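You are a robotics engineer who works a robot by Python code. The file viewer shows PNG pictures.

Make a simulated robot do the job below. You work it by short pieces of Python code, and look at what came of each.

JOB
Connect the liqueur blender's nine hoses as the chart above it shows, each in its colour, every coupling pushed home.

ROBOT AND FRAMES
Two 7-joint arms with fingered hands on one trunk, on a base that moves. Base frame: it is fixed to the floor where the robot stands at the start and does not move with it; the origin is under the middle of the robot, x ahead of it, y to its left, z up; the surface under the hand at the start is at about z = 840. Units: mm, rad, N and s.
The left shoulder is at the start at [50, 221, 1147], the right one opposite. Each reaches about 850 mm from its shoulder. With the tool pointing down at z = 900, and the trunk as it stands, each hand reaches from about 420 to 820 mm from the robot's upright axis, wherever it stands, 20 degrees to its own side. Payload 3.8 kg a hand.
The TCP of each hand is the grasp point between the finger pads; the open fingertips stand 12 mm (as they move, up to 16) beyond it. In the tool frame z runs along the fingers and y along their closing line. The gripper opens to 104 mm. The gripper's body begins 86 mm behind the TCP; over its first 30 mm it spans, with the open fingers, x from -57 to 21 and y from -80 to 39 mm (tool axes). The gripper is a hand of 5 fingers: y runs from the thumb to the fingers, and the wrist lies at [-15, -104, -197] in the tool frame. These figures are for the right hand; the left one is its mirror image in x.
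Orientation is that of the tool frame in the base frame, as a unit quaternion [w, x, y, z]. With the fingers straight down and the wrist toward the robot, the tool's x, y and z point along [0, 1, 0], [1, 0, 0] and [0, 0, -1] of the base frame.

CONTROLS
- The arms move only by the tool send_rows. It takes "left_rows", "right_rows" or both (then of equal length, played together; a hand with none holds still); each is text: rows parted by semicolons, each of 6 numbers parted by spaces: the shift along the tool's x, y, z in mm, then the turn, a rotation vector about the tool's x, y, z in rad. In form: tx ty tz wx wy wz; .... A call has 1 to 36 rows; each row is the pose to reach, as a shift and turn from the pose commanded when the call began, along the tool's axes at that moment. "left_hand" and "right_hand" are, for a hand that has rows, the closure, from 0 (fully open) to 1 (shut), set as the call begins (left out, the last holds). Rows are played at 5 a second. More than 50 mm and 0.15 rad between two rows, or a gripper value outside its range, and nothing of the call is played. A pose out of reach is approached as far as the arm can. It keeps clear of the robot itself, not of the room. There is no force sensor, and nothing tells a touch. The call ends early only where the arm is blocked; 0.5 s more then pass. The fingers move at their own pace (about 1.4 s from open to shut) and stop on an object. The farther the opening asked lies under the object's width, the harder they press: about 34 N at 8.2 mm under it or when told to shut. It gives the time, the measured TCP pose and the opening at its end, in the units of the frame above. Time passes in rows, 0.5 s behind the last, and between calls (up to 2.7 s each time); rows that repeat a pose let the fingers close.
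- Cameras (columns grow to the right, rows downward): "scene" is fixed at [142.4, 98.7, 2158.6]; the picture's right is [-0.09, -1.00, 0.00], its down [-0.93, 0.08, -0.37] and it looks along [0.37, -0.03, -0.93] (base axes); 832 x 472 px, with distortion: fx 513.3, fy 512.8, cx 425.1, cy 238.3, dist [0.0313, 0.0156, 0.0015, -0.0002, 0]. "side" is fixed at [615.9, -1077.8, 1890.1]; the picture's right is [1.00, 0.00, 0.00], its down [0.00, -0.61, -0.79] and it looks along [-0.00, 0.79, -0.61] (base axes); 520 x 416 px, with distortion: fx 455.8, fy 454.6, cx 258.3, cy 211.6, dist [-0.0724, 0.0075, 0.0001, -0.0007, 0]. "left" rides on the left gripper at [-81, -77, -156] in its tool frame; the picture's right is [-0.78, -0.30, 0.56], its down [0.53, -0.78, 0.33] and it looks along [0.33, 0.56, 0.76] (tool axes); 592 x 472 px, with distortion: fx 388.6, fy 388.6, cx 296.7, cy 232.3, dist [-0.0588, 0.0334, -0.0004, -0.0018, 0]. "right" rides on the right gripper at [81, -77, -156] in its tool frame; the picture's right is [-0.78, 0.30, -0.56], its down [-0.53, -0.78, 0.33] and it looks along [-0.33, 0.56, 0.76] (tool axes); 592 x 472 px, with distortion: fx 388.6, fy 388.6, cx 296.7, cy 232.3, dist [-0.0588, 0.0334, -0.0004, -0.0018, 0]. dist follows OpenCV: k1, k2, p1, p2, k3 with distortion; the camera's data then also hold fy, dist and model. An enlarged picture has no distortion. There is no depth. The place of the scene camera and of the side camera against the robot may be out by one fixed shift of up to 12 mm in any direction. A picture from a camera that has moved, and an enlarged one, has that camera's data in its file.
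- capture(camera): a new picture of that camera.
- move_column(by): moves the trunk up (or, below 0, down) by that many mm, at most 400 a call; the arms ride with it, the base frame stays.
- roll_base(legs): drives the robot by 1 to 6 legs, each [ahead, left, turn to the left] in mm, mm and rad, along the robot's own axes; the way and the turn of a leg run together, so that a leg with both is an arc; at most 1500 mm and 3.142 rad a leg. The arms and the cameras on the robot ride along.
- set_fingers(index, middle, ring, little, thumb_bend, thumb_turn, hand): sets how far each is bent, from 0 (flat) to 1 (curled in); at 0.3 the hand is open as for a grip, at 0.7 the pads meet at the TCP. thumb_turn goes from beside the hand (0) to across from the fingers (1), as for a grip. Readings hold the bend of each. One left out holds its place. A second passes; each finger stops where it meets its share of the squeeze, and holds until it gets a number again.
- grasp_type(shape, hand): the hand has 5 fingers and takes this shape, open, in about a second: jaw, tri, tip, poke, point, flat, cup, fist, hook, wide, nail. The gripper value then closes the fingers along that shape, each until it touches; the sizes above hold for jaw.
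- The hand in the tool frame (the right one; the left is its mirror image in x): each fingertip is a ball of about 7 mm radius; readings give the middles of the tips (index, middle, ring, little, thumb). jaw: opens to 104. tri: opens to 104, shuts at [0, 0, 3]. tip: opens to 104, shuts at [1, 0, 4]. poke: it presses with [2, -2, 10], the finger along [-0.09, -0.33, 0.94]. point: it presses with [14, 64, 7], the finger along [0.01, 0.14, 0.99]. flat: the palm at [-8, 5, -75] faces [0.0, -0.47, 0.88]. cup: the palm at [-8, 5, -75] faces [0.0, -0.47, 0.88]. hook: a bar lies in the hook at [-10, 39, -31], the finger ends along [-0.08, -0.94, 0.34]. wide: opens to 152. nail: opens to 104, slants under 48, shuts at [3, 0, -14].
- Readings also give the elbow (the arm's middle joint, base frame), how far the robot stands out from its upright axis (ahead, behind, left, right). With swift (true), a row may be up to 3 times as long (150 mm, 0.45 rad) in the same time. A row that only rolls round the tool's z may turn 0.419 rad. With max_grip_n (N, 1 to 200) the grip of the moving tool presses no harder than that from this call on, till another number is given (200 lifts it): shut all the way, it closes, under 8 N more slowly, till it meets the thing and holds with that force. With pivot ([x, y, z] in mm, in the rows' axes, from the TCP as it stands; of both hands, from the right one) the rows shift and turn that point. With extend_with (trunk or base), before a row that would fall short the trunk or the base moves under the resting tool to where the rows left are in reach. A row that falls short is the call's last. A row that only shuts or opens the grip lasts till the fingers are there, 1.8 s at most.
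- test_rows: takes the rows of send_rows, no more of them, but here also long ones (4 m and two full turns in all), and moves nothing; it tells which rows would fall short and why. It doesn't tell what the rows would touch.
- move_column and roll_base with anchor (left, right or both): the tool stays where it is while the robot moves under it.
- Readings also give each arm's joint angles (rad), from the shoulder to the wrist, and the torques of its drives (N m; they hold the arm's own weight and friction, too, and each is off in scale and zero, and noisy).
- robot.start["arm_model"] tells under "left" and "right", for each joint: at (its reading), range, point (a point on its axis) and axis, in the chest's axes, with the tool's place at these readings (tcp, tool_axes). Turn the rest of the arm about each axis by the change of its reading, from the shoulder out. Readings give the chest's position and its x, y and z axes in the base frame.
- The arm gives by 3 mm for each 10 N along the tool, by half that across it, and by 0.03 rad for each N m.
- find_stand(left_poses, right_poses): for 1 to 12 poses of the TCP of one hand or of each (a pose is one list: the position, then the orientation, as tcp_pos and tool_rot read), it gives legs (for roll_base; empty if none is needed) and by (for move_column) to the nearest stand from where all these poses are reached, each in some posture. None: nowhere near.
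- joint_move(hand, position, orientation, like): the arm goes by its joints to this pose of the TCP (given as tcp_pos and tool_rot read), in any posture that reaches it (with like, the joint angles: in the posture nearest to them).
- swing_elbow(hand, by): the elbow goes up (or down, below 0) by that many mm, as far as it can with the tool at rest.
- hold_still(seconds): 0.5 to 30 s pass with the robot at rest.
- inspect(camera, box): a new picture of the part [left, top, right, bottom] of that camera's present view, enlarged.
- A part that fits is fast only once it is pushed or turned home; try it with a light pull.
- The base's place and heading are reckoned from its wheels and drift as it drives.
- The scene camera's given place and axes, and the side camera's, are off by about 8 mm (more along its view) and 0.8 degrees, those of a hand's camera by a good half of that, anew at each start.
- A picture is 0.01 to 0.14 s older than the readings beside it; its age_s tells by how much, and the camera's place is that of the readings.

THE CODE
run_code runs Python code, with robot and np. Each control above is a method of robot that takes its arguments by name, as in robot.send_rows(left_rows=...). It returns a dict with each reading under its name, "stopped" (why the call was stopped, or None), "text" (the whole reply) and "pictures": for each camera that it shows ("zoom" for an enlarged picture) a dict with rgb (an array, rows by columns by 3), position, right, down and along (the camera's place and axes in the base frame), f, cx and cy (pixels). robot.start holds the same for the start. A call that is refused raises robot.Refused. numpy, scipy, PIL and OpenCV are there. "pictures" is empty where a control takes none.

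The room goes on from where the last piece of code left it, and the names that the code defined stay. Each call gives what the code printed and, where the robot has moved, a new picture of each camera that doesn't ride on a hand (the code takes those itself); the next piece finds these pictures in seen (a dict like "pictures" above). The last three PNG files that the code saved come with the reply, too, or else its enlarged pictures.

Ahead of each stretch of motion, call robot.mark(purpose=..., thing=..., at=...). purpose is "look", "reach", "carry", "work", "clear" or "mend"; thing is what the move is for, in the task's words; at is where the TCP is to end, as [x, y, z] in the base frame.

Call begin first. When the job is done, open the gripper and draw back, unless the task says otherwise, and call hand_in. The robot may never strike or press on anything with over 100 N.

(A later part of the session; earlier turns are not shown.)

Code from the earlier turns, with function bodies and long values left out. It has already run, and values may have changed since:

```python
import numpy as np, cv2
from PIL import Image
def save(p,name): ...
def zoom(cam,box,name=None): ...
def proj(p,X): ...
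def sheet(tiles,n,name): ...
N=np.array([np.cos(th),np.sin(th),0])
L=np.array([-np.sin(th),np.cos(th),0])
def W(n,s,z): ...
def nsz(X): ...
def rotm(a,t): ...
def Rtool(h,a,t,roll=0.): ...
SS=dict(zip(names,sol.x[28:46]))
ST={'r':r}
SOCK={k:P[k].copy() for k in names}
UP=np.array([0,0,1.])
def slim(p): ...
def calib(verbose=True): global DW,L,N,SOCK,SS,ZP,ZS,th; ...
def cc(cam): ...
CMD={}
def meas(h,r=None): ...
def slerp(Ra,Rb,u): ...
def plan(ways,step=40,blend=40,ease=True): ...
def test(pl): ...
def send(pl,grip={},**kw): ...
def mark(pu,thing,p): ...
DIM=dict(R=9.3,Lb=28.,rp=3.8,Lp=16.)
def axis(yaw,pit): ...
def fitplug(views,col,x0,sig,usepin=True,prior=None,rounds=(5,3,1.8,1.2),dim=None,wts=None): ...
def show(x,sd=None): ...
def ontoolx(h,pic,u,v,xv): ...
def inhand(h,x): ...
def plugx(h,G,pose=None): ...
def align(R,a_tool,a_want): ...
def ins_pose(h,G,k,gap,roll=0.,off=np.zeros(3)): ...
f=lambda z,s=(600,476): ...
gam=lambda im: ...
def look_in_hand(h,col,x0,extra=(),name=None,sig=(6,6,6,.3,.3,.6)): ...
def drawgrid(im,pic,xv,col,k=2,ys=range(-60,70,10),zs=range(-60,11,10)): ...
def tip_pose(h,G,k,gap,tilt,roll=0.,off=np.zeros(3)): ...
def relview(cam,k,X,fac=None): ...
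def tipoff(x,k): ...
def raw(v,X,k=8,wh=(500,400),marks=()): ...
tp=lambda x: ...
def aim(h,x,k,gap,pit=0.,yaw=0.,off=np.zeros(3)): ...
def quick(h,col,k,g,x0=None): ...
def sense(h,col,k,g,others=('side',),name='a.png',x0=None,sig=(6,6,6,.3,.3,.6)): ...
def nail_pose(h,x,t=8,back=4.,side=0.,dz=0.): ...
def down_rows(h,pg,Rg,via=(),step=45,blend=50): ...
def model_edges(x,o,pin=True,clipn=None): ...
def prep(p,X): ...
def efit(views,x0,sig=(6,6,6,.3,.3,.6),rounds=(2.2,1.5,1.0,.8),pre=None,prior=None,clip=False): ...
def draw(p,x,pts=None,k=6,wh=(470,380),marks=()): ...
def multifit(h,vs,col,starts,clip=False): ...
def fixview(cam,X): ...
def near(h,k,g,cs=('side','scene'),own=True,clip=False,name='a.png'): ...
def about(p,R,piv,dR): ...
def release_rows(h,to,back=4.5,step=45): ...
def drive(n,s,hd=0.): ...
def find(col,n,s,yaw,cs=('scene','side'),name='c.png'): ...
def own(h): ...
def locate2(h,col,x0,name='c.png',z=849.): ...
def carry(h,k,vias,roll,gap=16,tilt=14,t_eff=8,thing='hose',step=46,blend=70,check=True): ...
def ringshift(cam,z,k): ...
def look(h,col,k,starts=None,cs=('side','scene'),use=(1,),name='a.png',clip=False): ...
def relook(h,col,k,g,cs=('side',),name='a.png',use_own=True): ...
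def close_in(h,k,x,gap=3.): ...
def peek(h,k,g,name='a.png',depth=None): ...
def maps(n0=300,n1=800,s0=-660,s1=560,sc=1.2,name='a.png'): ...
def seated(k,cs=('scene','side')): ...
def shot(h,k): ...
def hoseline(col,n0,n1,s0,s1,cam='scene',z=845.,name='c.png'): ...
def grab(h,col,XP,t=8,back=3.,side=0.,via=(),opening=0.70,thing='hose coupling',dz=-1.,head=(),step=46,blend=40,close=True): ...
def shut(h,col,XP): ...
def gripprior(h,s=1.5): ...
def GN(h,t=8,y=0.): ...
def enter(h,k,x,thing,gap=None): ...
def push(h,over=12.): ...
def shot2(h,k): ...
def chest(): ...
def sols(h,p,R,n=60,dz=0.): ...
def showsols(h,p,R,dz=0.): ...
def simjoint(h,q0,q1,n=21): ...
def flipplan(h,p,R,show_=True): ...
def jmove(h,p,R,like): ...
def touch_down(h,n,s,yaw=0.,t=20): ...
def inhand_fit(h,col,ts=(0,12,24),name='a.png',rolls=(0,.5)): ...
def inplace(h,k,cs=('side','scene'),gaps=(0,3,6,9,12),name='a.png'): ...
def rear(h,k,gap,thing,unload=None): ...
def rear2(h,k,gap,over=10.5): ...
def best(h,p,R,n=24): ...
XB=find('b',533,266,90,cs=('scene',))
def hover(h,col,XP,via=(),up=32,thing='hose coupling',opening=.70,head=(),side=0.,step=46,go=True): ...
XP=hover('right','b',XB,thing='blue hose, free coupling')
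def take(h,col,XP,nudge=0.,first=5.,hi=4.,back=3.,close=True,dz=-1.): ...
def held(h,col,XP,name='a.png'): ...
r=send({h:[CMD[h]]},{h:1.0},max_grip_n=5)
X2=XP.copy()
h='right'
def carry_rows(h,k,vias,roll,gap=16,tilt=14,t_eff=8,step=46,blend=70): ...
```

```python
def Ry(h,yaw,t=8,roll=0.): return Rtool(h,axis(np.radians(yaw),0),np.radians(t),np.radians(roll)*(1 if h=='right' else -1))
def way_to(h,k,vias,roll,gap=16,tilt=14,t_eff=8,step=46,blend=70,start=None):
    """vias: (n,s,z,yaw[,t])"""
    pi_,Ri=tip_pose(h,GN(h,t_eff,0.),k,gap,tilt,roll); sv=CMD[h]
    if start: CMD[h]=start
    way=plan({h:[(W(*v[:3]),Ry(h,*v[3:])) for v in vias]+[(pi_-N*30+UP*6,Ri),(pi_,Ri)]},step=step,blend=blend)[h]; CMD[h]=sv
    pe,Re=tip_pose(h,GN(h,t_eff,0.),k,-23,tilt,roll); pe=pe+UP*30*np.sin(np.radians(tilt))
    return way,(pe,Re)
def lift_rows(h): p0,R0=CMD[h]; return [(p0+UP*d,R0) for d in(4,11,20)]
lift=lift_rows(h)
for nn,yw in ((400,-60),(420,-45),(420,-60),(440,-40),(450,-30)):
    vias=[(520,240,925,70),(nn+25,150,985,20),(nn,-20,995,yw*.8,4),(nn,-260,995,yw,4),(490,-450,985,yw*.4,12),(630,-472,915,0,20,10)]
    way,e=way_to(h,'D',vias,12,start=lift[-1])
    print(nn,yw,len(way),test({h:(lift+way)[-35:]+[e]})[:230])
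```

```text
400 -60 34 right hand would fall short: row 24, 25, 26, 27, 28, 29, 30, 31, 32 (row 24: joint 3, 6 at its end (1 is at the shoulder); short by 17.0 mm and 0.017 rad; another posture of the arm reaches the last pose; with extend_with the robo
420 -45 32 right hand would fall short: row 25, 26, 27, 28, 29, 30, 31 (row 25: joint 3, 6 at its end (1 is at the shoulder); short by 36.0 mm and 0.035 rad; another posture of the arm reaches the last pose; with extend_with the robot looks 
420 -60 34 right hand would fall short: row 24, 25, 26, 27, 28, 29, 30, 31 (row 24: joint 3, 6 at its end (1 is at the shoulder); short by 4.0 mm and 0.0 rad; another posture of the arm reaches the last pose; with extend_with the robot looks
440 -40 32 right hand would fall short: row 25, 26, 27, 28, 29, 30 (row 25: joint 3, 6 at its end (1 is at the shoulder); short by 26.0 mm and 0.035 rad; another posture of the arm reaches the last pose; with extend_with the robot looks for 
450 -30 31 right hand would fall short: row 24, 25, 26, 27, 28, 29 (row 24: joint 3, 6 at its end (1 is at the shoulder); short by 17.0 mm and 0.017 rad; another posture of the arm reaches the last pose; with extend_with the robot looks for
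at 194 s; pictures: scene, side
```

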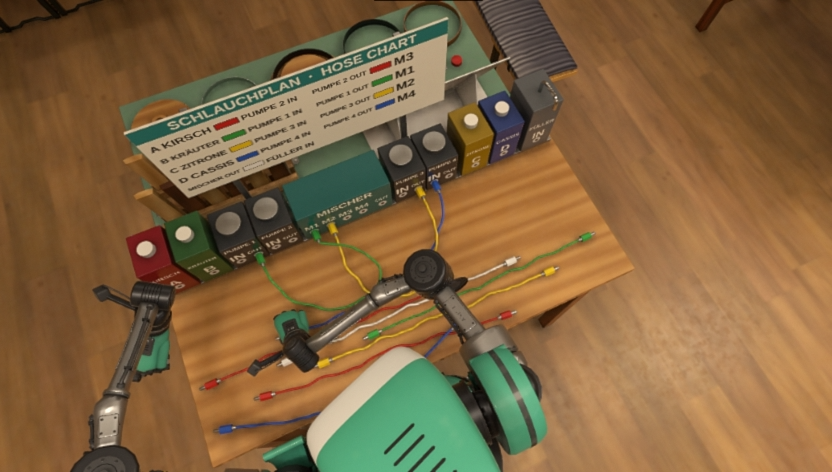

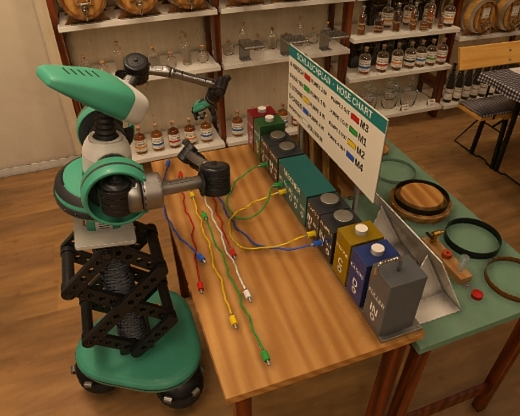

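```python
import itertools
ok=[]
for nn,yw,y2,ro in itertools.product((420,440),(-45,-30),(-15,5),(0,15,-12)):
    vias=[(520,240,925,70),(nn+25,150,980,20),(nn,-20,985,yw*.8,2),(nn,-170,985,yw,0,ro),(nn+25,-340,985,y2,6,ro),(520,-460,975,0,14,ro/2+5),(630,-472,915,0,20,10)]
    way,e=way_to(h,'D',vias,12,start=lift[-1])
    t=test({h:(lift+way)[-35:]+[e]}); print(nn,yw,y2,ro,len(way),t[:150].replace('right hand would fall short','').replace('\n',' '))
```

```text
420 -45 -15 0 32 : row 25, 26, 27, 28, 29, 30, 31 (row 25: joint 3, 6 at its end (1 is at the shoulder); short by 26.0 mm and 0.07 rad; anot
420 -45 -15 15 32 : row 25, 26, 27, 28, 29, 30, 31 (row 25: joint 3, 6 at its end (1 is at the shoulder); short by 44.0 mm and 0.122 rad; ano
420 -45 -15 -12 32 : row 25, 26, 27, 28, 29, 30, 31 (row 25: joint 3, 6 at its end (1 is at the shoulder); short by 23.0 mm and 0.07 rad; anot
420 -45 5 0 34 : row 24, 25, 26, 27, 28, 29, 30, 31 (row 24: joint 3, 6 at its end (1 is at the shoulder); short by 17.0 mm and 0.087 rad;
420 -45 5 15 33 : row 24, 25, 26, 27, 28, 29, 30, 31 (row 24: joint 3, 4, 6 at its end (1 is at the shoulder); short by 25.0 mm and 0.122 r
420 -45 5 -12 34 : row 24, 25, 26, 27, 28, 29, 30, 31, 32 (row 24: joint 3, 6 at its end (1 is at the shoulder); short by 13.0 mm and 0.07 r
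420 -30 -15 0 31 : row 24, 25, 26, 27, 28, 29, 30 (row 24: joint 3, 6 at its end (1 is at the shoulder); short by 34.0 mm and 0.052 rad; ano
420 -30 -15 15 31 : row 23, 24, 25, 26, 27, 28, 29, 30 (row 23: joint 3, 4, 6 at its end (1 is at the shoulder); short by 9.0 mm and 0.017 ra
420 -30 -15 -12 31 : row 24, 25, 26, 27, 28, 29, 30, 31 (row 24: joint 3, 6 at its end (1 is at the shoulder); short by 31.0 mm and 0.052 rad;
420 -30 5 0 31 : row 24, 25, 26, 27, 28, 29, 30 (row 24: joint 3, 4, 6 at its end (1 is at the shoulder); short by 36.0 mm and 0.122 rad; 
420 -30 5 15 31 : row 23, 24, 25, 26, 27, 28, 29, 30 (row 23: joint 3, 4, 6 at its end (1 is at the shoulder); short by 16.0 mm and 0.052 r
420 -30 5 -12 31 : row 24, 25, 26, 27, 28, 29, 30, 31 (row 24: joint 3, 6 at its end (1 is at the shoulder); short by 30.0 mm and 0.122 rad;
440 -45 -15 0 32 : row 26, 27, 28, 29, 30 (row 26: joint 3, 6 at its end (1 is at the shoulder); short by 45.0 mm and 0.14 rad; another post
440 -45 -15 15 32 : row 25, 26, 27, 28, 29, 30 (row 25: joint 3, 6 at its end (1 is at the shoulder); short by 13.0 mm and 0.035 rad; another
440 -45 -15 -12 32 : row 25, 26, 27, 28, 29, 30, 31 (row 25: joint 3, 6 at its end (1 is at the shoulder); short by 5.0 mm and 0.017 rad; anot
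440 -45 5 0 33 : row 25, 26, 27, 28, 29, 30 (row 25: joint 3, 6 at its end (1 is at the shoulder); short by 16.0 mm and 0.07 rad; another 
440 -45 5 15 33 : row 25, 26, 27, 28, 29, 30 (row 25: joint 3, 6 at its end (1 is at the shoulder); short by 28.0 mm and 0.14 rad; another 
440 -45 5 -12 34 : row 25, 26, 27, 28, 29, 30, 31 (row 25: joint 3, 6 at its end (1 is at the shoulder); short by 24.0 mm and 0.122 rad; ano
440 -30 -15 0 30 : row 24, 25, 26, 27, 28 (row 24: joint 3, 6 at its end (1 is at the shoulder); short by 41.0 mm and 0.07 rad; another post
440 -30 -15 15 30 : row 23, 24, 25, 26, 27, 28 (row 23: joint 3, 6 at its end (1 is at the shoulder); short by 10.0 mm and 0.017 rad; another
440 -30 -15 -12 30 : row 24, 25, 26, 27, 28, 29 (row 24: joint 3, 6 at its end (1 is at the shoulder); short by 43.0 mm and 0.087 rad; another
440 -30 5 0 31 : row 24, 25, 26, 27, 28, 29 (row 24: joint 3, 6 at its end (1 is at the shoulder); short by 13.0 mm and 0.052 rad; another
440 -30 5 15 31 every row is in reach right fingertips at the last pose, as now bent (base frame): [[880.0, -189.0, 888.0], [853.0, -191.0, 924.0], [834.0, -194.0, 92
440 -30 5 -12 31 : row 24, 25, 26, 27, 28, 29, 30 (row 24: joint 3, 6 at its end (1 is at the shoulder); short by 13.0 mm and 0.052 rad; ano
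at 194 s; pictures: scene, side
```

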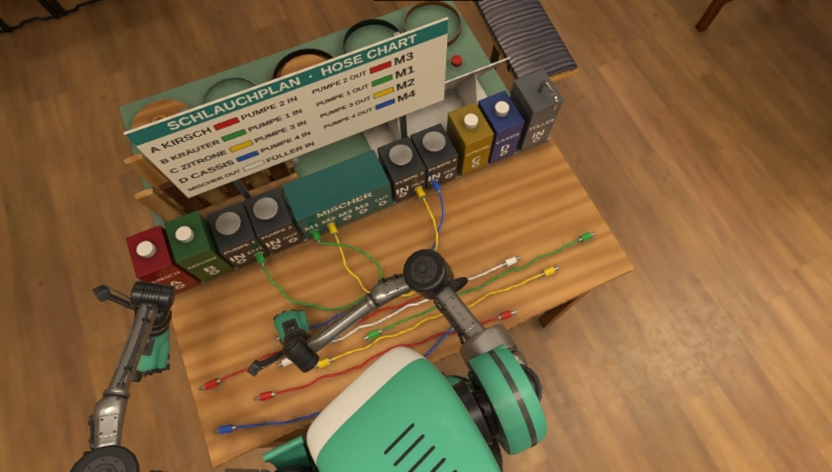

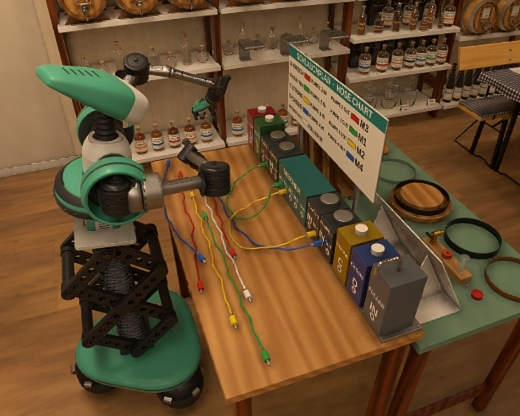

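```python
for nn,yw,n3,ro in itertools.product((420,440),(-30,-15),(530,570),(0,15)):
    vias=[(520,240,925,70),(nn+20,150,980,20),(nn,0,990,yw*.6,2),(nn+30,-160,990,yw,0,ro),(n3,-320,985,yw*.3,8,ro),(620,-462,925,0,20,10)]
    way,e=way_to(h,'D',vias,12,start=lift[-1])
    t=test({h:(lift+way)[-35:]+[e]}); print(nn,yw,n3,ro,len(way),t[:120].replace('right hand would fall short','').replace('\n',' '))
```

```text
420 -30 530 0 29 every row is in reach right fingertips at the last pose, as now bent (base frame): [[880.0, -189.0, 888.0], [853.0, -191
420 -30 530 15 29 every row is in reach right fingertips at the last pose, as now bent (base frame): [[880.0, -189.0, 888.0], [853.0, -191
420 -30 570 0 29 every row is in reach right fingertips at the last pose, as now bent (base frame): [[880.0, -189.0, 888.0], [853.0, -191
420 -30 570 15 29 every row is in reach right fingertips at the last pose, as now bent (base frame): [[880.0, -189.0, 888.0], [853.0, -191
420 -15 530 0 28 every row is in reach right fingertips at the last pose, as now bent (base frame): [[880.0, -189.0, 888.0], [853.0, -191
420 -15 530 15 28 every row is in reach right fingertips at the last pose, as now bent (base frame): [[880.0, -189.0, 888.0], [853.0, -191
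420 -15 570 0 28 every row is in reach right fingertips at the last pose, as now bent (base frame): [[880.0, -189.0, 888.0], [853.0, -191
420 -15 570 15 28 every row is in reach right fingertips at the last pose, as now bent (base frame): [[880.0, -189.0, 888.0], [853.0, -191
440 -30 530 0 29 every row is in reach right fingertips at the last pose, as now bent (base frame): [[880.0, -189.0, 888.0], [853.0, -191
440 -30 530 15 29 every row is in reach right fingertips at the last pose, as now bent (base frame): [[880.0, -189.0, 888.0], [853.0, -191
440 -30 570 0 29 every row is in reach right fingertips at the last pose, as now bent (base frame): [[880.0, -189.0, 888.0], [853.0, -191
440 -30 570 15 29 every row is in reach right fingertips at the last pose, as now bent (base frame): [[880.0, -189.0, 888.0], [853.0, -191
440 -15 530 0 28 every row is in reach right fingertips at the last pose, as now bent (base frame): [[880.0, -189.0, 888.0], [853.0, -191
440 -15 530 15 28 every row is in reach right fingertips at the last pose, as now bent (base frame): [[880.0, -189.0, 888.0], [853.0, -191
440 -15 570 0 28 every row is in reach right fingertips at the last pose, as now bent (base frame): [[880.0, -189.0, 888.0], [853.0, -191
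440 -15 570 15 28 every row is in reach right fingertips at the last pose, as now bent (base frame): [[880.0, -189.0, 888.0], [853.0, -191
at 194 s; pictures: scene, side
```

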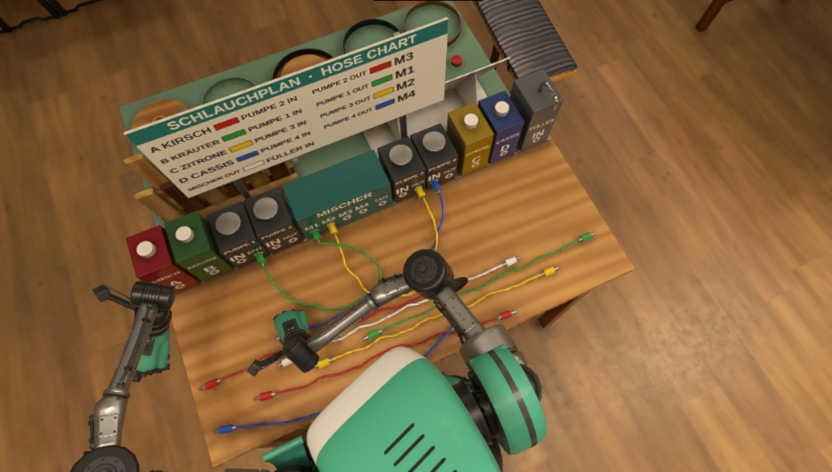

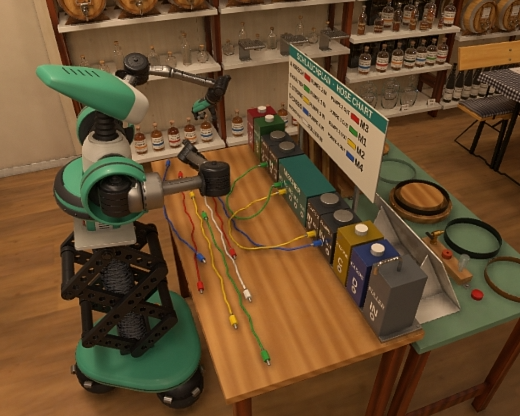

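```python
nn,yw,n3,ro=420,-15,530,0
vias=[(520,240,925,70),(nn+20,150,980,20),(nn,0,990,yw*.6,2),(nn+30,-160,990,yw,0,ro),(n3,-320,985,yw*.3,8,ro),(620,-462,925,0,20,10)]
way,e=way_to(h,'D',vias,12,start=lift[-1])
i=int(np.argmin([abs(nsz(p)[1]+130) for p,R in way])); print(i)
mark('carry','blue hose to D CASSIS',way[-1][0])
r=send({h:lift})
if 6<r[h+'_width']<17.5:
    r=send({h:way[:i+1]}); REST=way[i+1:]
    maps()
```

```text
15
right 3 rows at [545.8 264.9 852.6] err [ 0.5  0.1 -0.7] [-1.  0.  1.] w 10.7 q [ 1.59 -0.03 -1.77  1.69 -2.38  1.41 -1.25]
right 16 rows at [ 444.7 -123.5  992. ] err [-0.   1.8  2.1] [-2. -2. -0.] w 9.9 q [ 2.45  0.74 -2.14  2.33 -1.18  1.86  0.03]
at 199 s; pictures: scene, side, a.png
```

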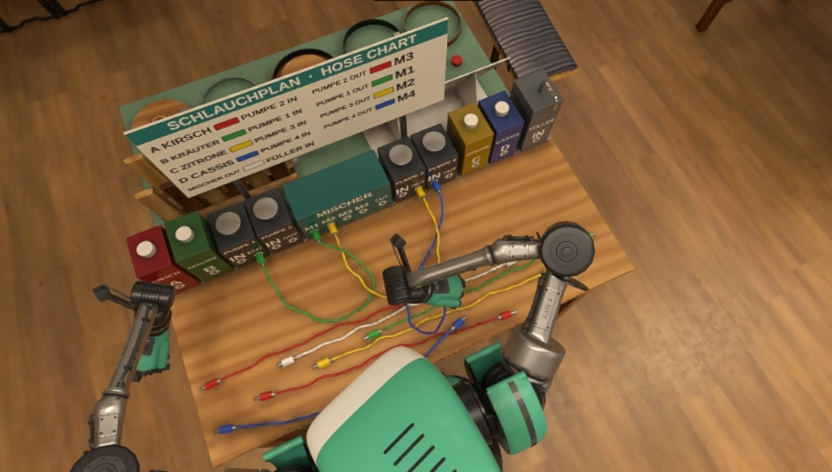

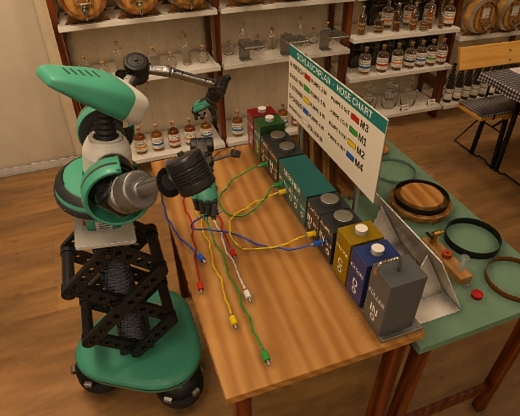

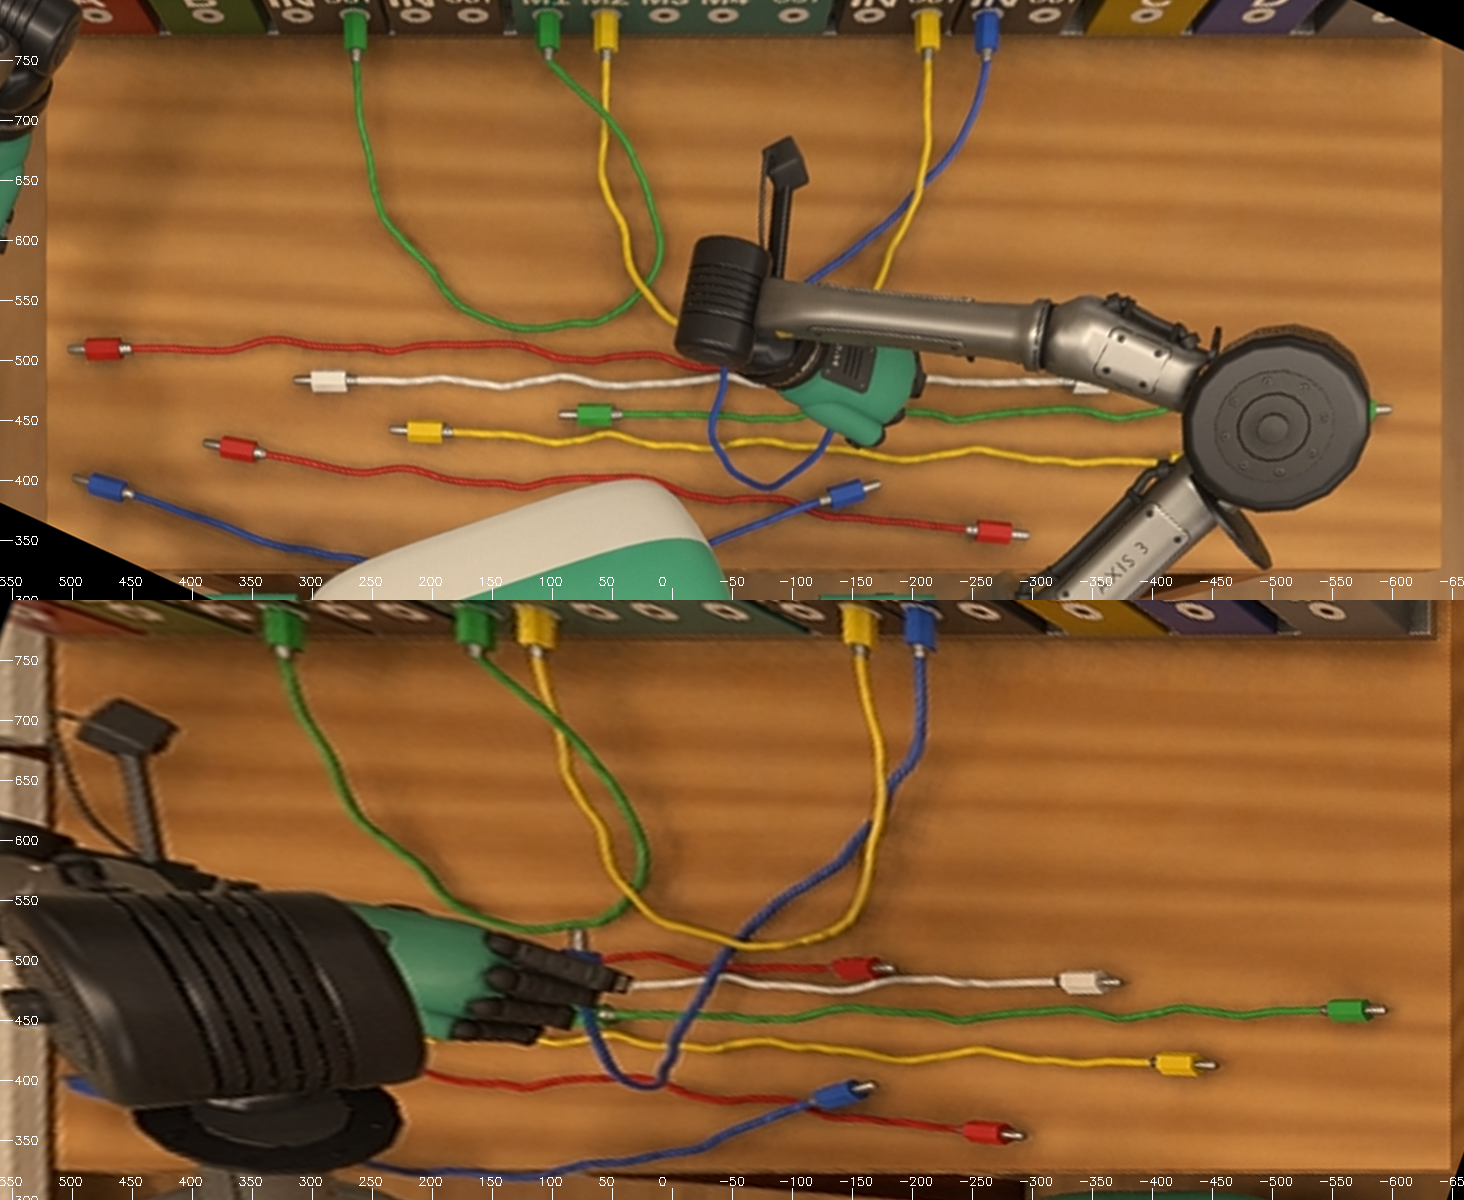

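```python
print(test({h:REST+[e]})[:200])
r=send({h:REST})
x,g,vs=look(h,'b','D',use=(1,2))
```

```text
every row is in reach
right fingertips at the last pose, as now bent (base frame): [[879.0, -187.0, 888.0], [852.0, -192.0, 927.0], [834.0, -196.0, 927.0], [822.0, -201.0, 928.0], [868.0, -163.0, 896.
right 12 rows at [ 720.7 -469.5  871.1] err [0.2 0.  3.2] [-4. -0. -4.] w 9.8 q [ 1.9   1.17 -2.12  1.28 -1.95  0.99 -1.13]
rings [array([-1.6,  0.1]), array([ 0., -0.]), array([-0.1,  0. ])]
71.9 n 720.4 s -470.3 z 881.9 yaw -6.9 pit 29.5 roll 63 [34.6 11.6 25.7] tip [-19.9  -2.5   7.1]
55.2 n 720.3 s -470.8 z 881.6 yaw -10.3 pit 19.0 roll -0 [24.5  9.6 21.1] tip [-18.   -5.    1.8]
51.6 n 720.6 s -469.2 z 883.7 yaw -14.4 pit 8.3 roll 12 [22.7  6.2 22.6] tip [-16.9  -5.7  -1.5]
in hand [  3.8  -1.4 -10.1] [ 0.99  0.05 -0.15]
at 202 s; pictures: scene, side, a.png
```

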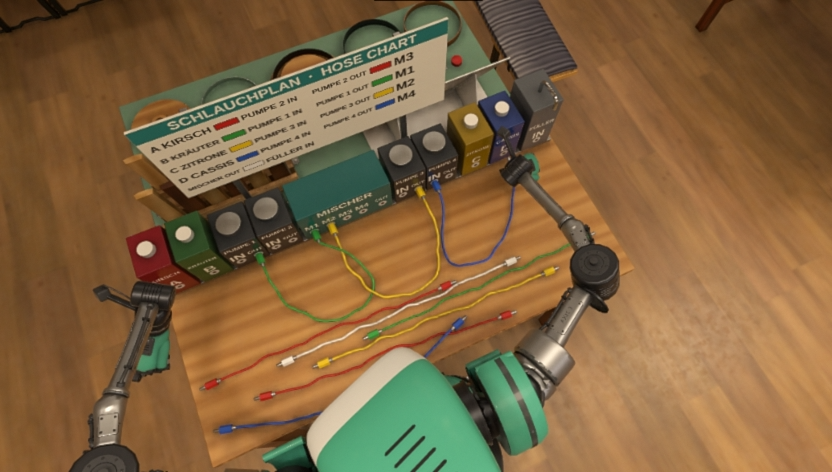

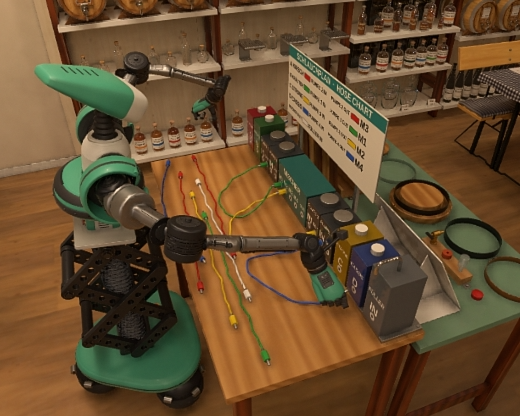

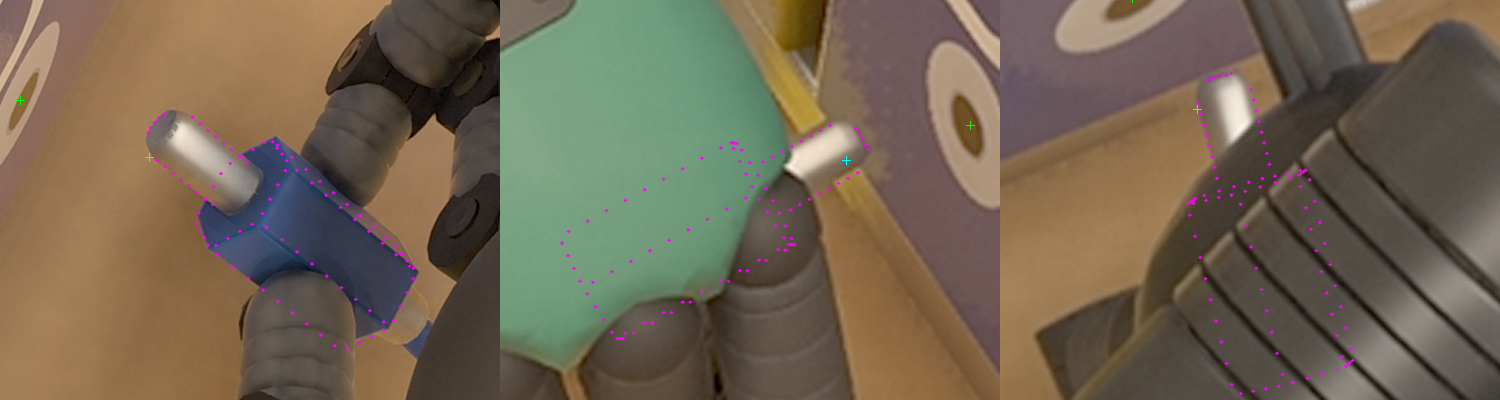

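```python
print(DIM)
pa,Ra=aim(h,x,'D',3.5,pit=np.degrees(x[4])-7,yaw=-2.)
pb,Rb=CMD[h]
mark('work','blue hose into D CASSIS',pa+N*20)
r=send({h:[(pb+(pa-pb)*.55,slerp(Rb,Ra,.55)),(pa,Ra)]})
x,g,vs=relook(h,'b','D',g,cs=('side','scene'))
cp=robot.capture(camera='right')['pictures']['right']; print('cam',nsz(cp['position']).round())
save(zoom('side',[300,200,400,280]),'b.png')
```

```text
{'R': 9.35, 'Lb': 28.0, 'rp': 3.8, 'Lp': 16.0}
right 2 rows at [ 733.2 -467.6  866.4] err [-0.6  1.8  2.3] [-8.  2.  2.] w 9.8 q [ 1.86  1.03 -2.1   1.09 -1.83  1.04 -1.35]
rings [None, array([-0.1, -0.2]), array([ 0., -0.])] pred [-4.2  2.  -1. ]
  51.9 n 735.5 s -469.0 z 878.8 yaw 0.1 pit 25.9 roll 56 [31.8 10.  10.2] tip [-3.8  2.   2.3]
  49.1 n 735.6 s -468.7 z 877.8 yaw -0.4 pit 27.0 roll 63 [26.6  9.2 13.3] tip [-3.9  2.1  1.9]
  45.7 n 735.5 s -468.6 z 877.8 yaw -0.5 pit 26.6 roll 63 [26.3  7.6 11.8] tip [-3.9  2.   1.7]
cam [ 768. -419. 1050.]
at 203 s; pictures: scene, side, a.png, b.png
```

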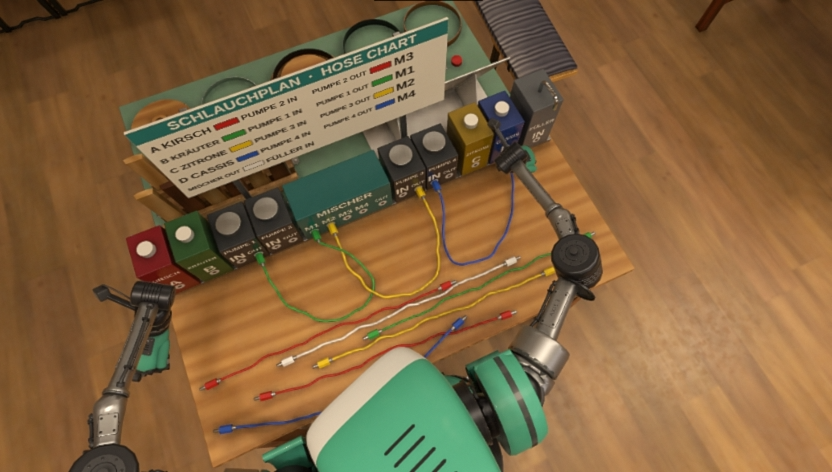

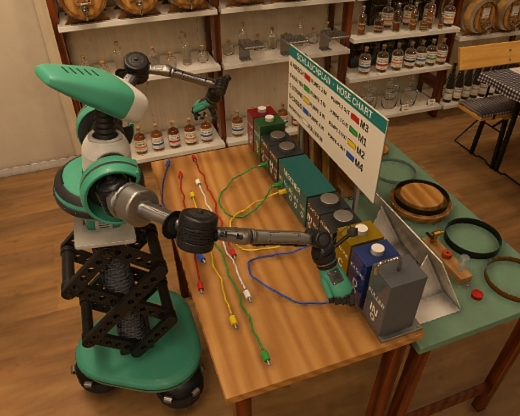

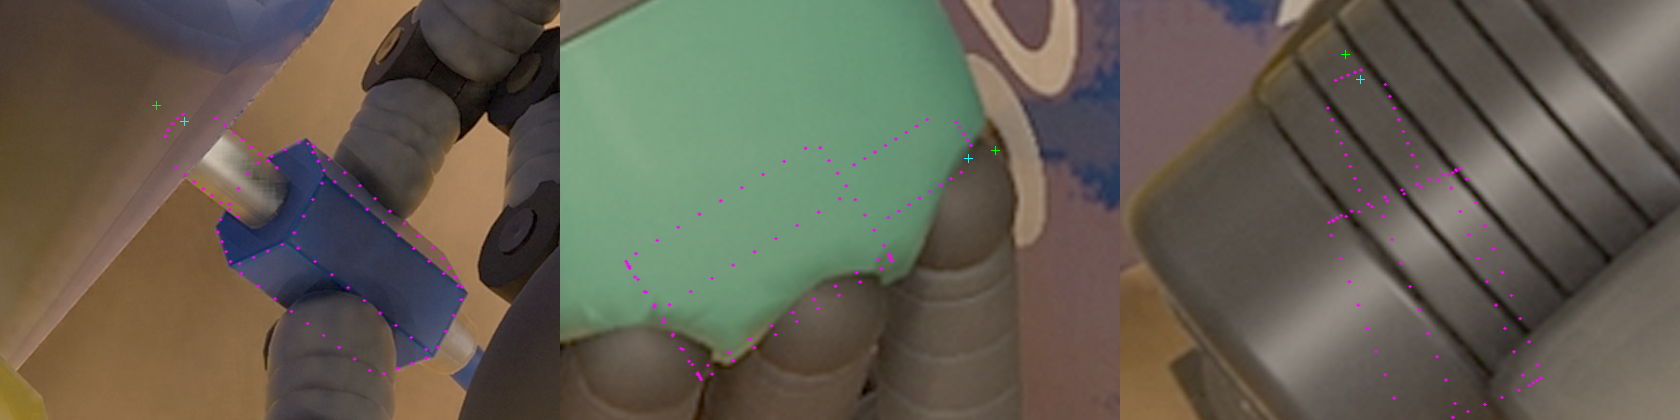

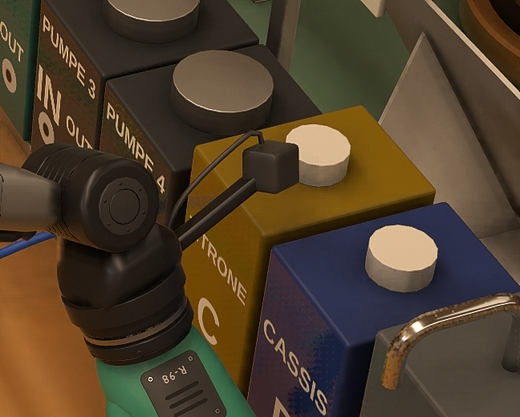

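```python
print(g['c'].round(1),g['a'].round(2))
g_old=dict(c=np.array([3.8,-1.4,-10.1]),a=np.array([.99,.05,-.15])/np.linalg.norm([.99,.05,-.15]),e=g['e'])
z=own(h); pre=[prep(z,meas(h)[0])]
def pr(x):
    gg=inhand(h,x); return [(gg['c'][2]+10.1)/.3,(gg['c'][1]+1.4)/.3]
res=[]
for dp in(-.08,-.04,0,.04,.08):
    x0=plugx(h,g_old); x0[4]+=dp; x0[5]=x[5]
    x1,sd,s_,_=efit([z],x0,pre=pre,prior=pr,rounds=(2,1.5,1,.8),clip=True); gg=inhand(h,x1); res.append((s_[0],x1))
    print(np.round(s_,1),show(x1),tipoff(x1,'D').round(1),gg['c'].round(1),gg['a'].round(2))
x1=max(res,key=lambda r:r[0])[1]
sheet([draw(z,plugx(h,g_old),k=10,wh=(600,500)),draw(z,x1,k=10,wh=(600,500))],2,'a.png')
print(ST['r']['right_fingertips'])
```

```text
[  5.2  -0.7 -11.5] [ 0.98  0.01 -0.2 ]
[25.4] n 735.4 s -468.5 z 877.6 yaw -2.1 pit 23.9 roll 65 [-3.5  1.5  0.2] [  4.9  -1.  -10.3] [ 0.98  0.05 -0.18]
[23.8] n 735.5 s -468.4 z 877.6 yaw -2.2 pit 24.2 roll 66 [-3.4  1.5  0.3] [  5.   -1.1 -10.2] [ 0.98  0.05 -0.18]
[19.8] n 735.2 s -468.3 z 877.5 yaw -2.9 pit 23.2 roll 65 [-3.5  1.3 -0.2] [  4.7  -1.2 -10.2] [ 0.98  0.06 -0.17]
[23.2] n 735.3 s -468.4 z 877.6 yaw -1.6 pit 25.1 roll 65 [-3.8  1.7  0.8] [  4.9  -1.1 -10.3] [ 0.98  0.04 -0.19]
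[22.2] n 735.4 s -468.4 z 877.6 yaw -1.6 pit 25.8 roll 65 [-3.9  1.8  1.1] [  4.9  -1.  -10.3] [ 0.98  0.03 -0.2 ]
[[2.5, 10.6, -12.1], [-7.4, -3.0, -56.8], [-24.5, -5.7, -63.4], [-38.1, -5.9, -67.7], [2.8, -15.7, -14.5]]
at 203 s; pictures: a.png
```

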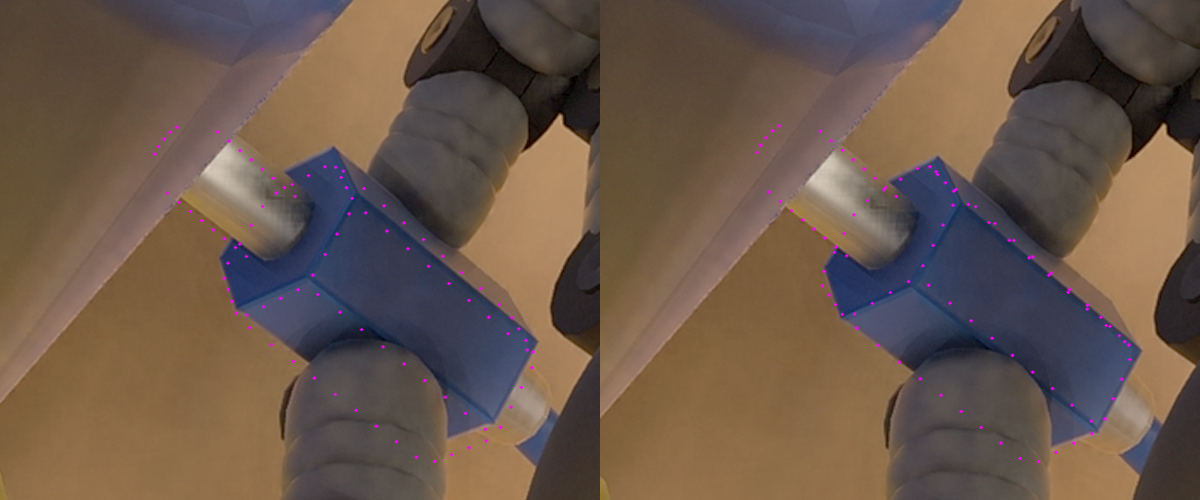

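```python
def enter2(h,k,x,thing,e=None,deep=10.5):
    e=tipoff(x,k) if e is None else np.array(e,float); gap=-e[0]; pb,Ra=CMD[h]; p1=pb-L*e[1]-UP*e[2]+N*gap
    a0=axis(x[3],x[4]); big=a0@N<np.cos(np.radians(17))
    st=([(-4.,0)] if gap>6 else [])+([(0.3,0),(3.3,.05),(4.5,.35),(6,.65),(8,.9),(deep,1.)] if big else [(0.8,0),(4.5,.3),(7.5,.7),(deep,1.)])
    rows=[(p1+N*d+(a0-axis(x[3]*(1-u),x[4]*(1-u)))*32,Ra) for d,u in st]
    t=test({h:rows+[(rows[-1][0]+N*3,Ra)]})
    if not t.startswith('every'): print(t[:400]); return None
    mark('work',thing,rows[-1][0]); r=send({h:rows}); print(r[h+'_fingertips'],r[h+'_joint torques']); return r
r=enter2(h,'D',x,'blue hose into D CASSIS',e=(-3.8,2.0,1.7))
x,g=inplace(h,'D')
```

```text
right 6 rows at [ 743.6 -470.6  878.4] err [-1.2  0.8  2. ] [-8.  2.  2.] w 9.5 q [ 1.85  1.   -2.08  1.02 -1.8   1.06 -1.4 ]
[[2.5, 10.6, -12.1], [-7.4, -3.0, -56.8], [-24.5, -5.7, -63.4], [-38.1, -5.9, -67.7], [2.5, -15.2, -14.6]] [14.81, -2.78, 8.2, -2.04, -0.82, -1.19, 0.18]
D gap 9.9 n 741.8 s -469.6 z 889.2 yaw 1.8 pit -0.3 roll -13 [13.5]
D gap 1.6 n 750.1 s -472.9 z 890.1 yaw -0.3 pit 0.2 roll 17 [13.]
D gap 9.9 n 741.8 s -469.6 z 889.1 yaw 1.7 pit 0.0 roll -13 [12.9]
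in hand [  0.9  -3.  -10.5] [0.97 0.07 0.25]
at 205 s; pictures: scene, side, a.png
```

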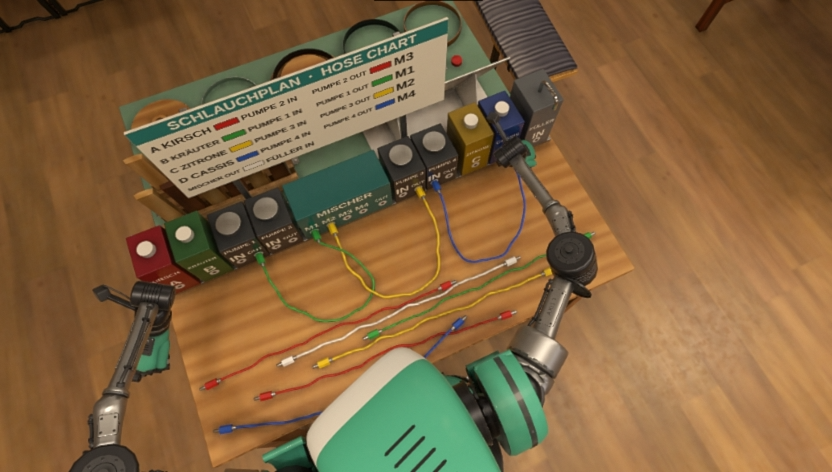

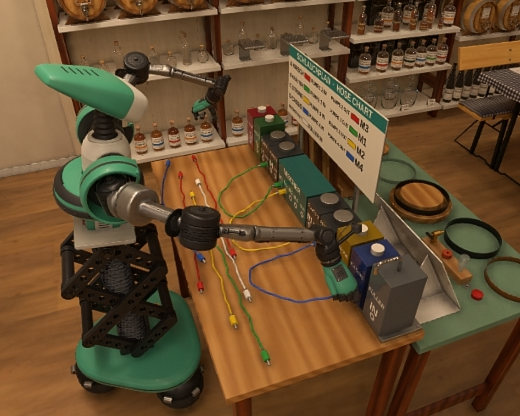

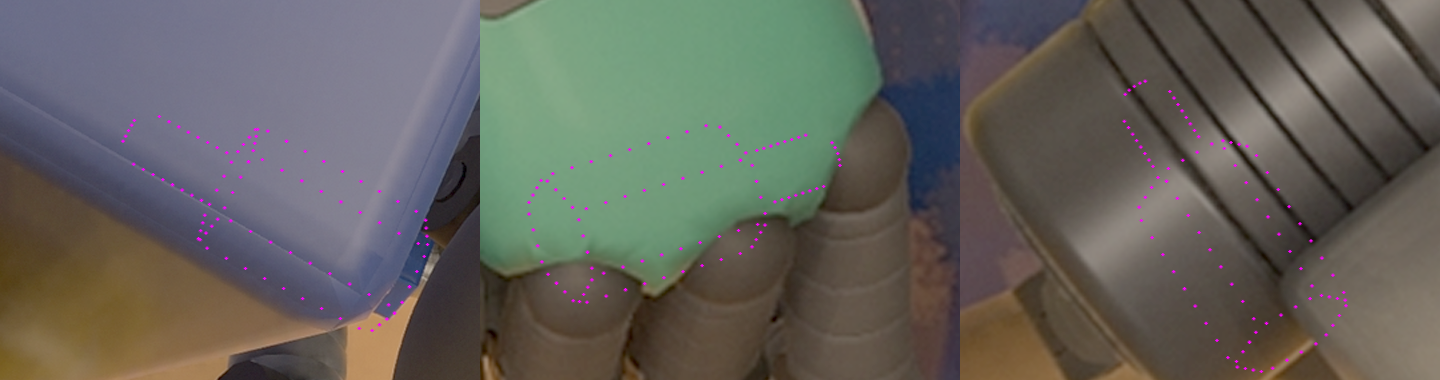

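```python
z=cc(h)(robot.inspect(camera=h,box=[270,250,370,330])['pictures']['zoom'])
xa=np.array([DW-14.6-7,SS['D'],ZS,0,0,np.radians(60)])
xb=plugx(h,dict(c=np.array([5.2,-.7,-11.5]),a=np.array([.98,.01,-.2]),e=g_old['e']))
sheet([draw(z,xx,k=9,wh=(760,560)) for xx in(xa,xb)],2,'a.png'); print(inhand(h,xa))
lp=cc('left')(robot.capture(camera='left')['pictures']['left']); print(proj(lp,SOCK['D'])); save(lp,'b.png')
```

```text
{'c': array([  3.788,  -1.56 , -10.431]), 'a': array([0.967, 0.096, 0.238]), 'e': array([ 0.242, -0.645, -0.725])}
[[ 1.406e+08 -4.682e+08]]
at 205 s; pictures: a.png, b.png
```

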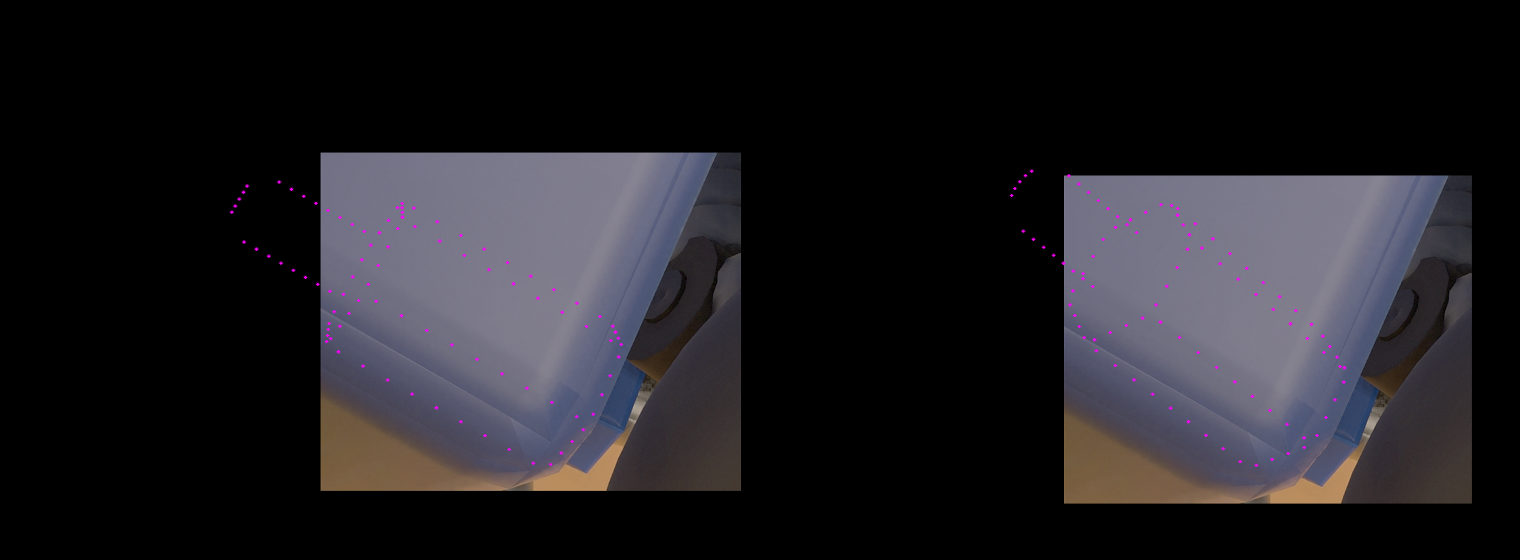

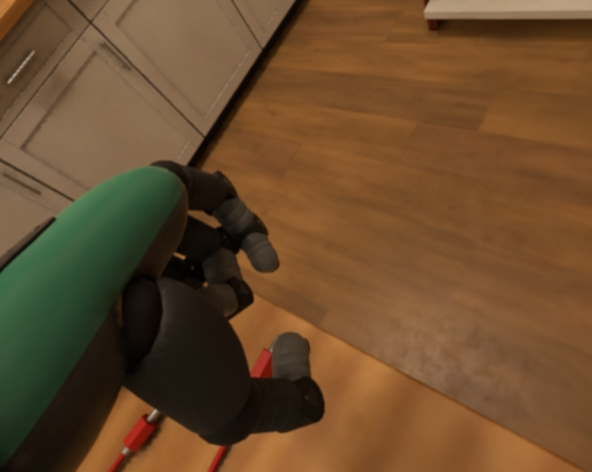

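```python
pb,Rb=CMD[h]; piv=pb+Rb@np.array([2.5,-2,-13.])
rows=[about(pb,Rb,piv,rotm(-L,np.radians(a))) for a in(5.5,11)]
rows=[(p+N*d,R) for (p,R),d in zip(rows,(0.5,1.))]
print(test({h:rows})[:40])
r=send({h:rows})
x,g=inplace(h,'D')
```

```text
every row is in reach
right fingertips a
right 2 rows at [ 747.7 -470.4  879.7] err [-0.6  1.   2.9] [-7.  4. -1.] w 8.9 q [ 1.87  1.13 -2.09  1.21 -1.97  0.9  -1.18]
D gap 10.0 n 741.6 s -472.7 z 890.5 yaw 3.6 pit -1.4 roll -3 [26.]
D gap 10.1 n 741.6 s -472.7 z 890.5 yaw 3.7 pit -1.5 roll -3 [24.7]
D gap 9.6 n 742.1 s -471.6 z 890.3 yaw 1.6 pit 2.6 roll 4 [18.4]
in hand [ -1.   -0.3 -12.6] [0.89 0.07 0.45]
at 206 s; pictures: scene, side, a.png
```

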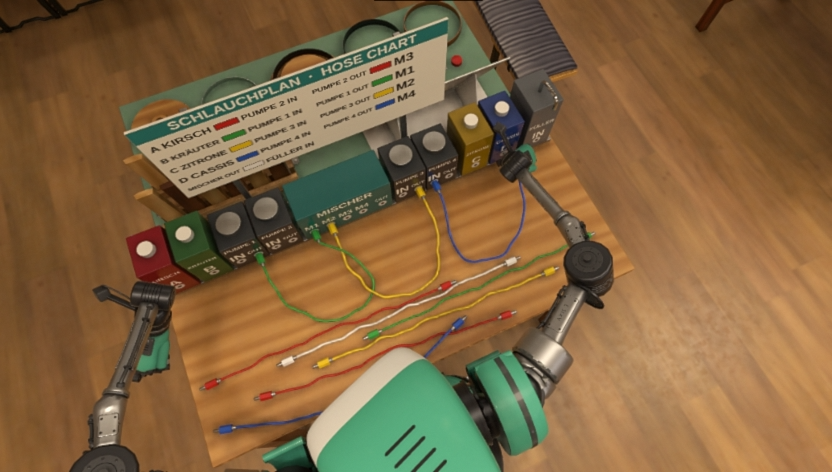

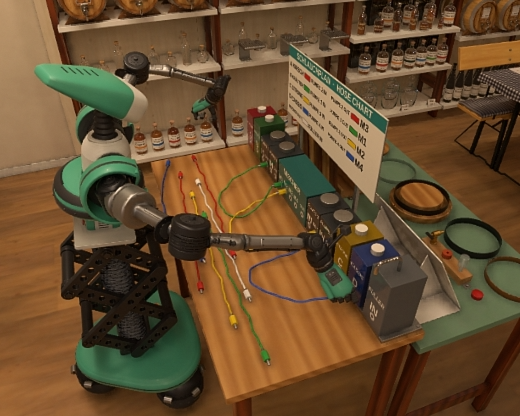

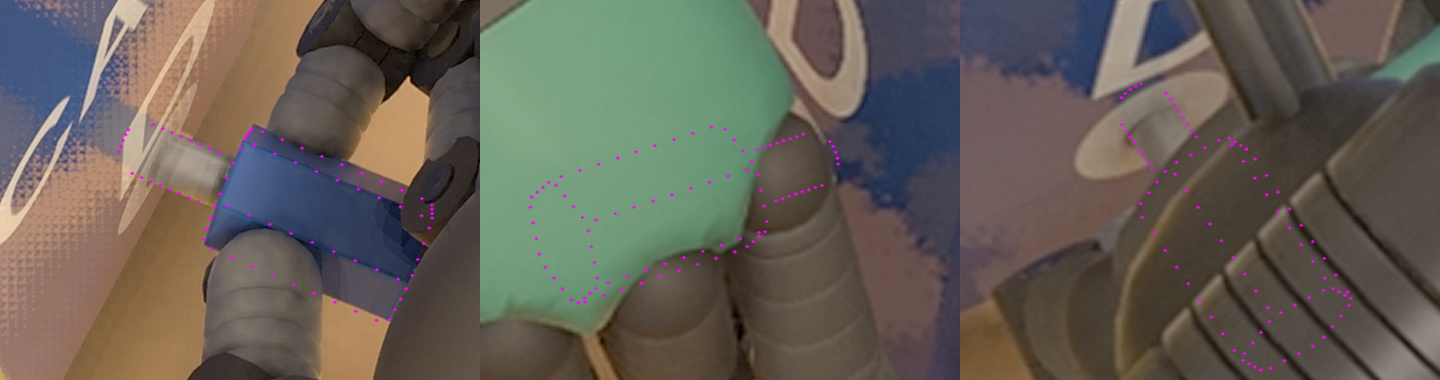

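```python
def fpush(h,d,n=32,off=np.zeros(3)):
    pb,Ra=CMD[h]; pb2=pb+off
    r=send({h:[(pb2,Ra),(pb2+N*d*.3,Ra),(pb2+N*d*.6,Ra),(pb2+N*d*.85,Ra),(pb2+N*d,Ra)]},{h:1.0},max_grip_n=n); print(r[h+'_fingertips'],r[h+'_joint torques']); return r
mark('work','blue hose into D CASSIS',CMD[h][0]+N*10)
r=fpush(h,16,off=-UP*1.)
x,g=inplace(h,'D')
```

```text
right 5 rows at [ 757.7 -469.9  876.8] err [-6.6  1.4  1. ] [-10.   9.  -3.] w 7.2 q [ 1.84  1.07 -2.08  1.14 -1.94  0.88 -1.2 ]
[[2.6, 9.6, -12.5], [-8.0, -2.8, -59.2], [-24.8, -4.6, -65.0], [-36.5, -5.5, -69.7], [2.0, -14.7, -13.5]] [18.52, -4.13, 11.09, -4.13, -1.99, -2.99, 0.61]
D gap 4.4 n 747.3 s -471.3 z 889.4 yaw 2.2 pit -0.8 roll -7 [27.]
D gap 4.3 n 747.4 s -471.3 z 889.4 yaw 2.3 pit -0.3 roll -7 [26.7]
D gap 4.3 n 747.3 s -471.3 z 889.5 yaw 2.2 pit -0.6 roll -7 [24.8]
in hand [ -4.1  -2.  -15.8] [0.9  0.09 0.43]
at 207 s; pictures: scene, side, a.png
```

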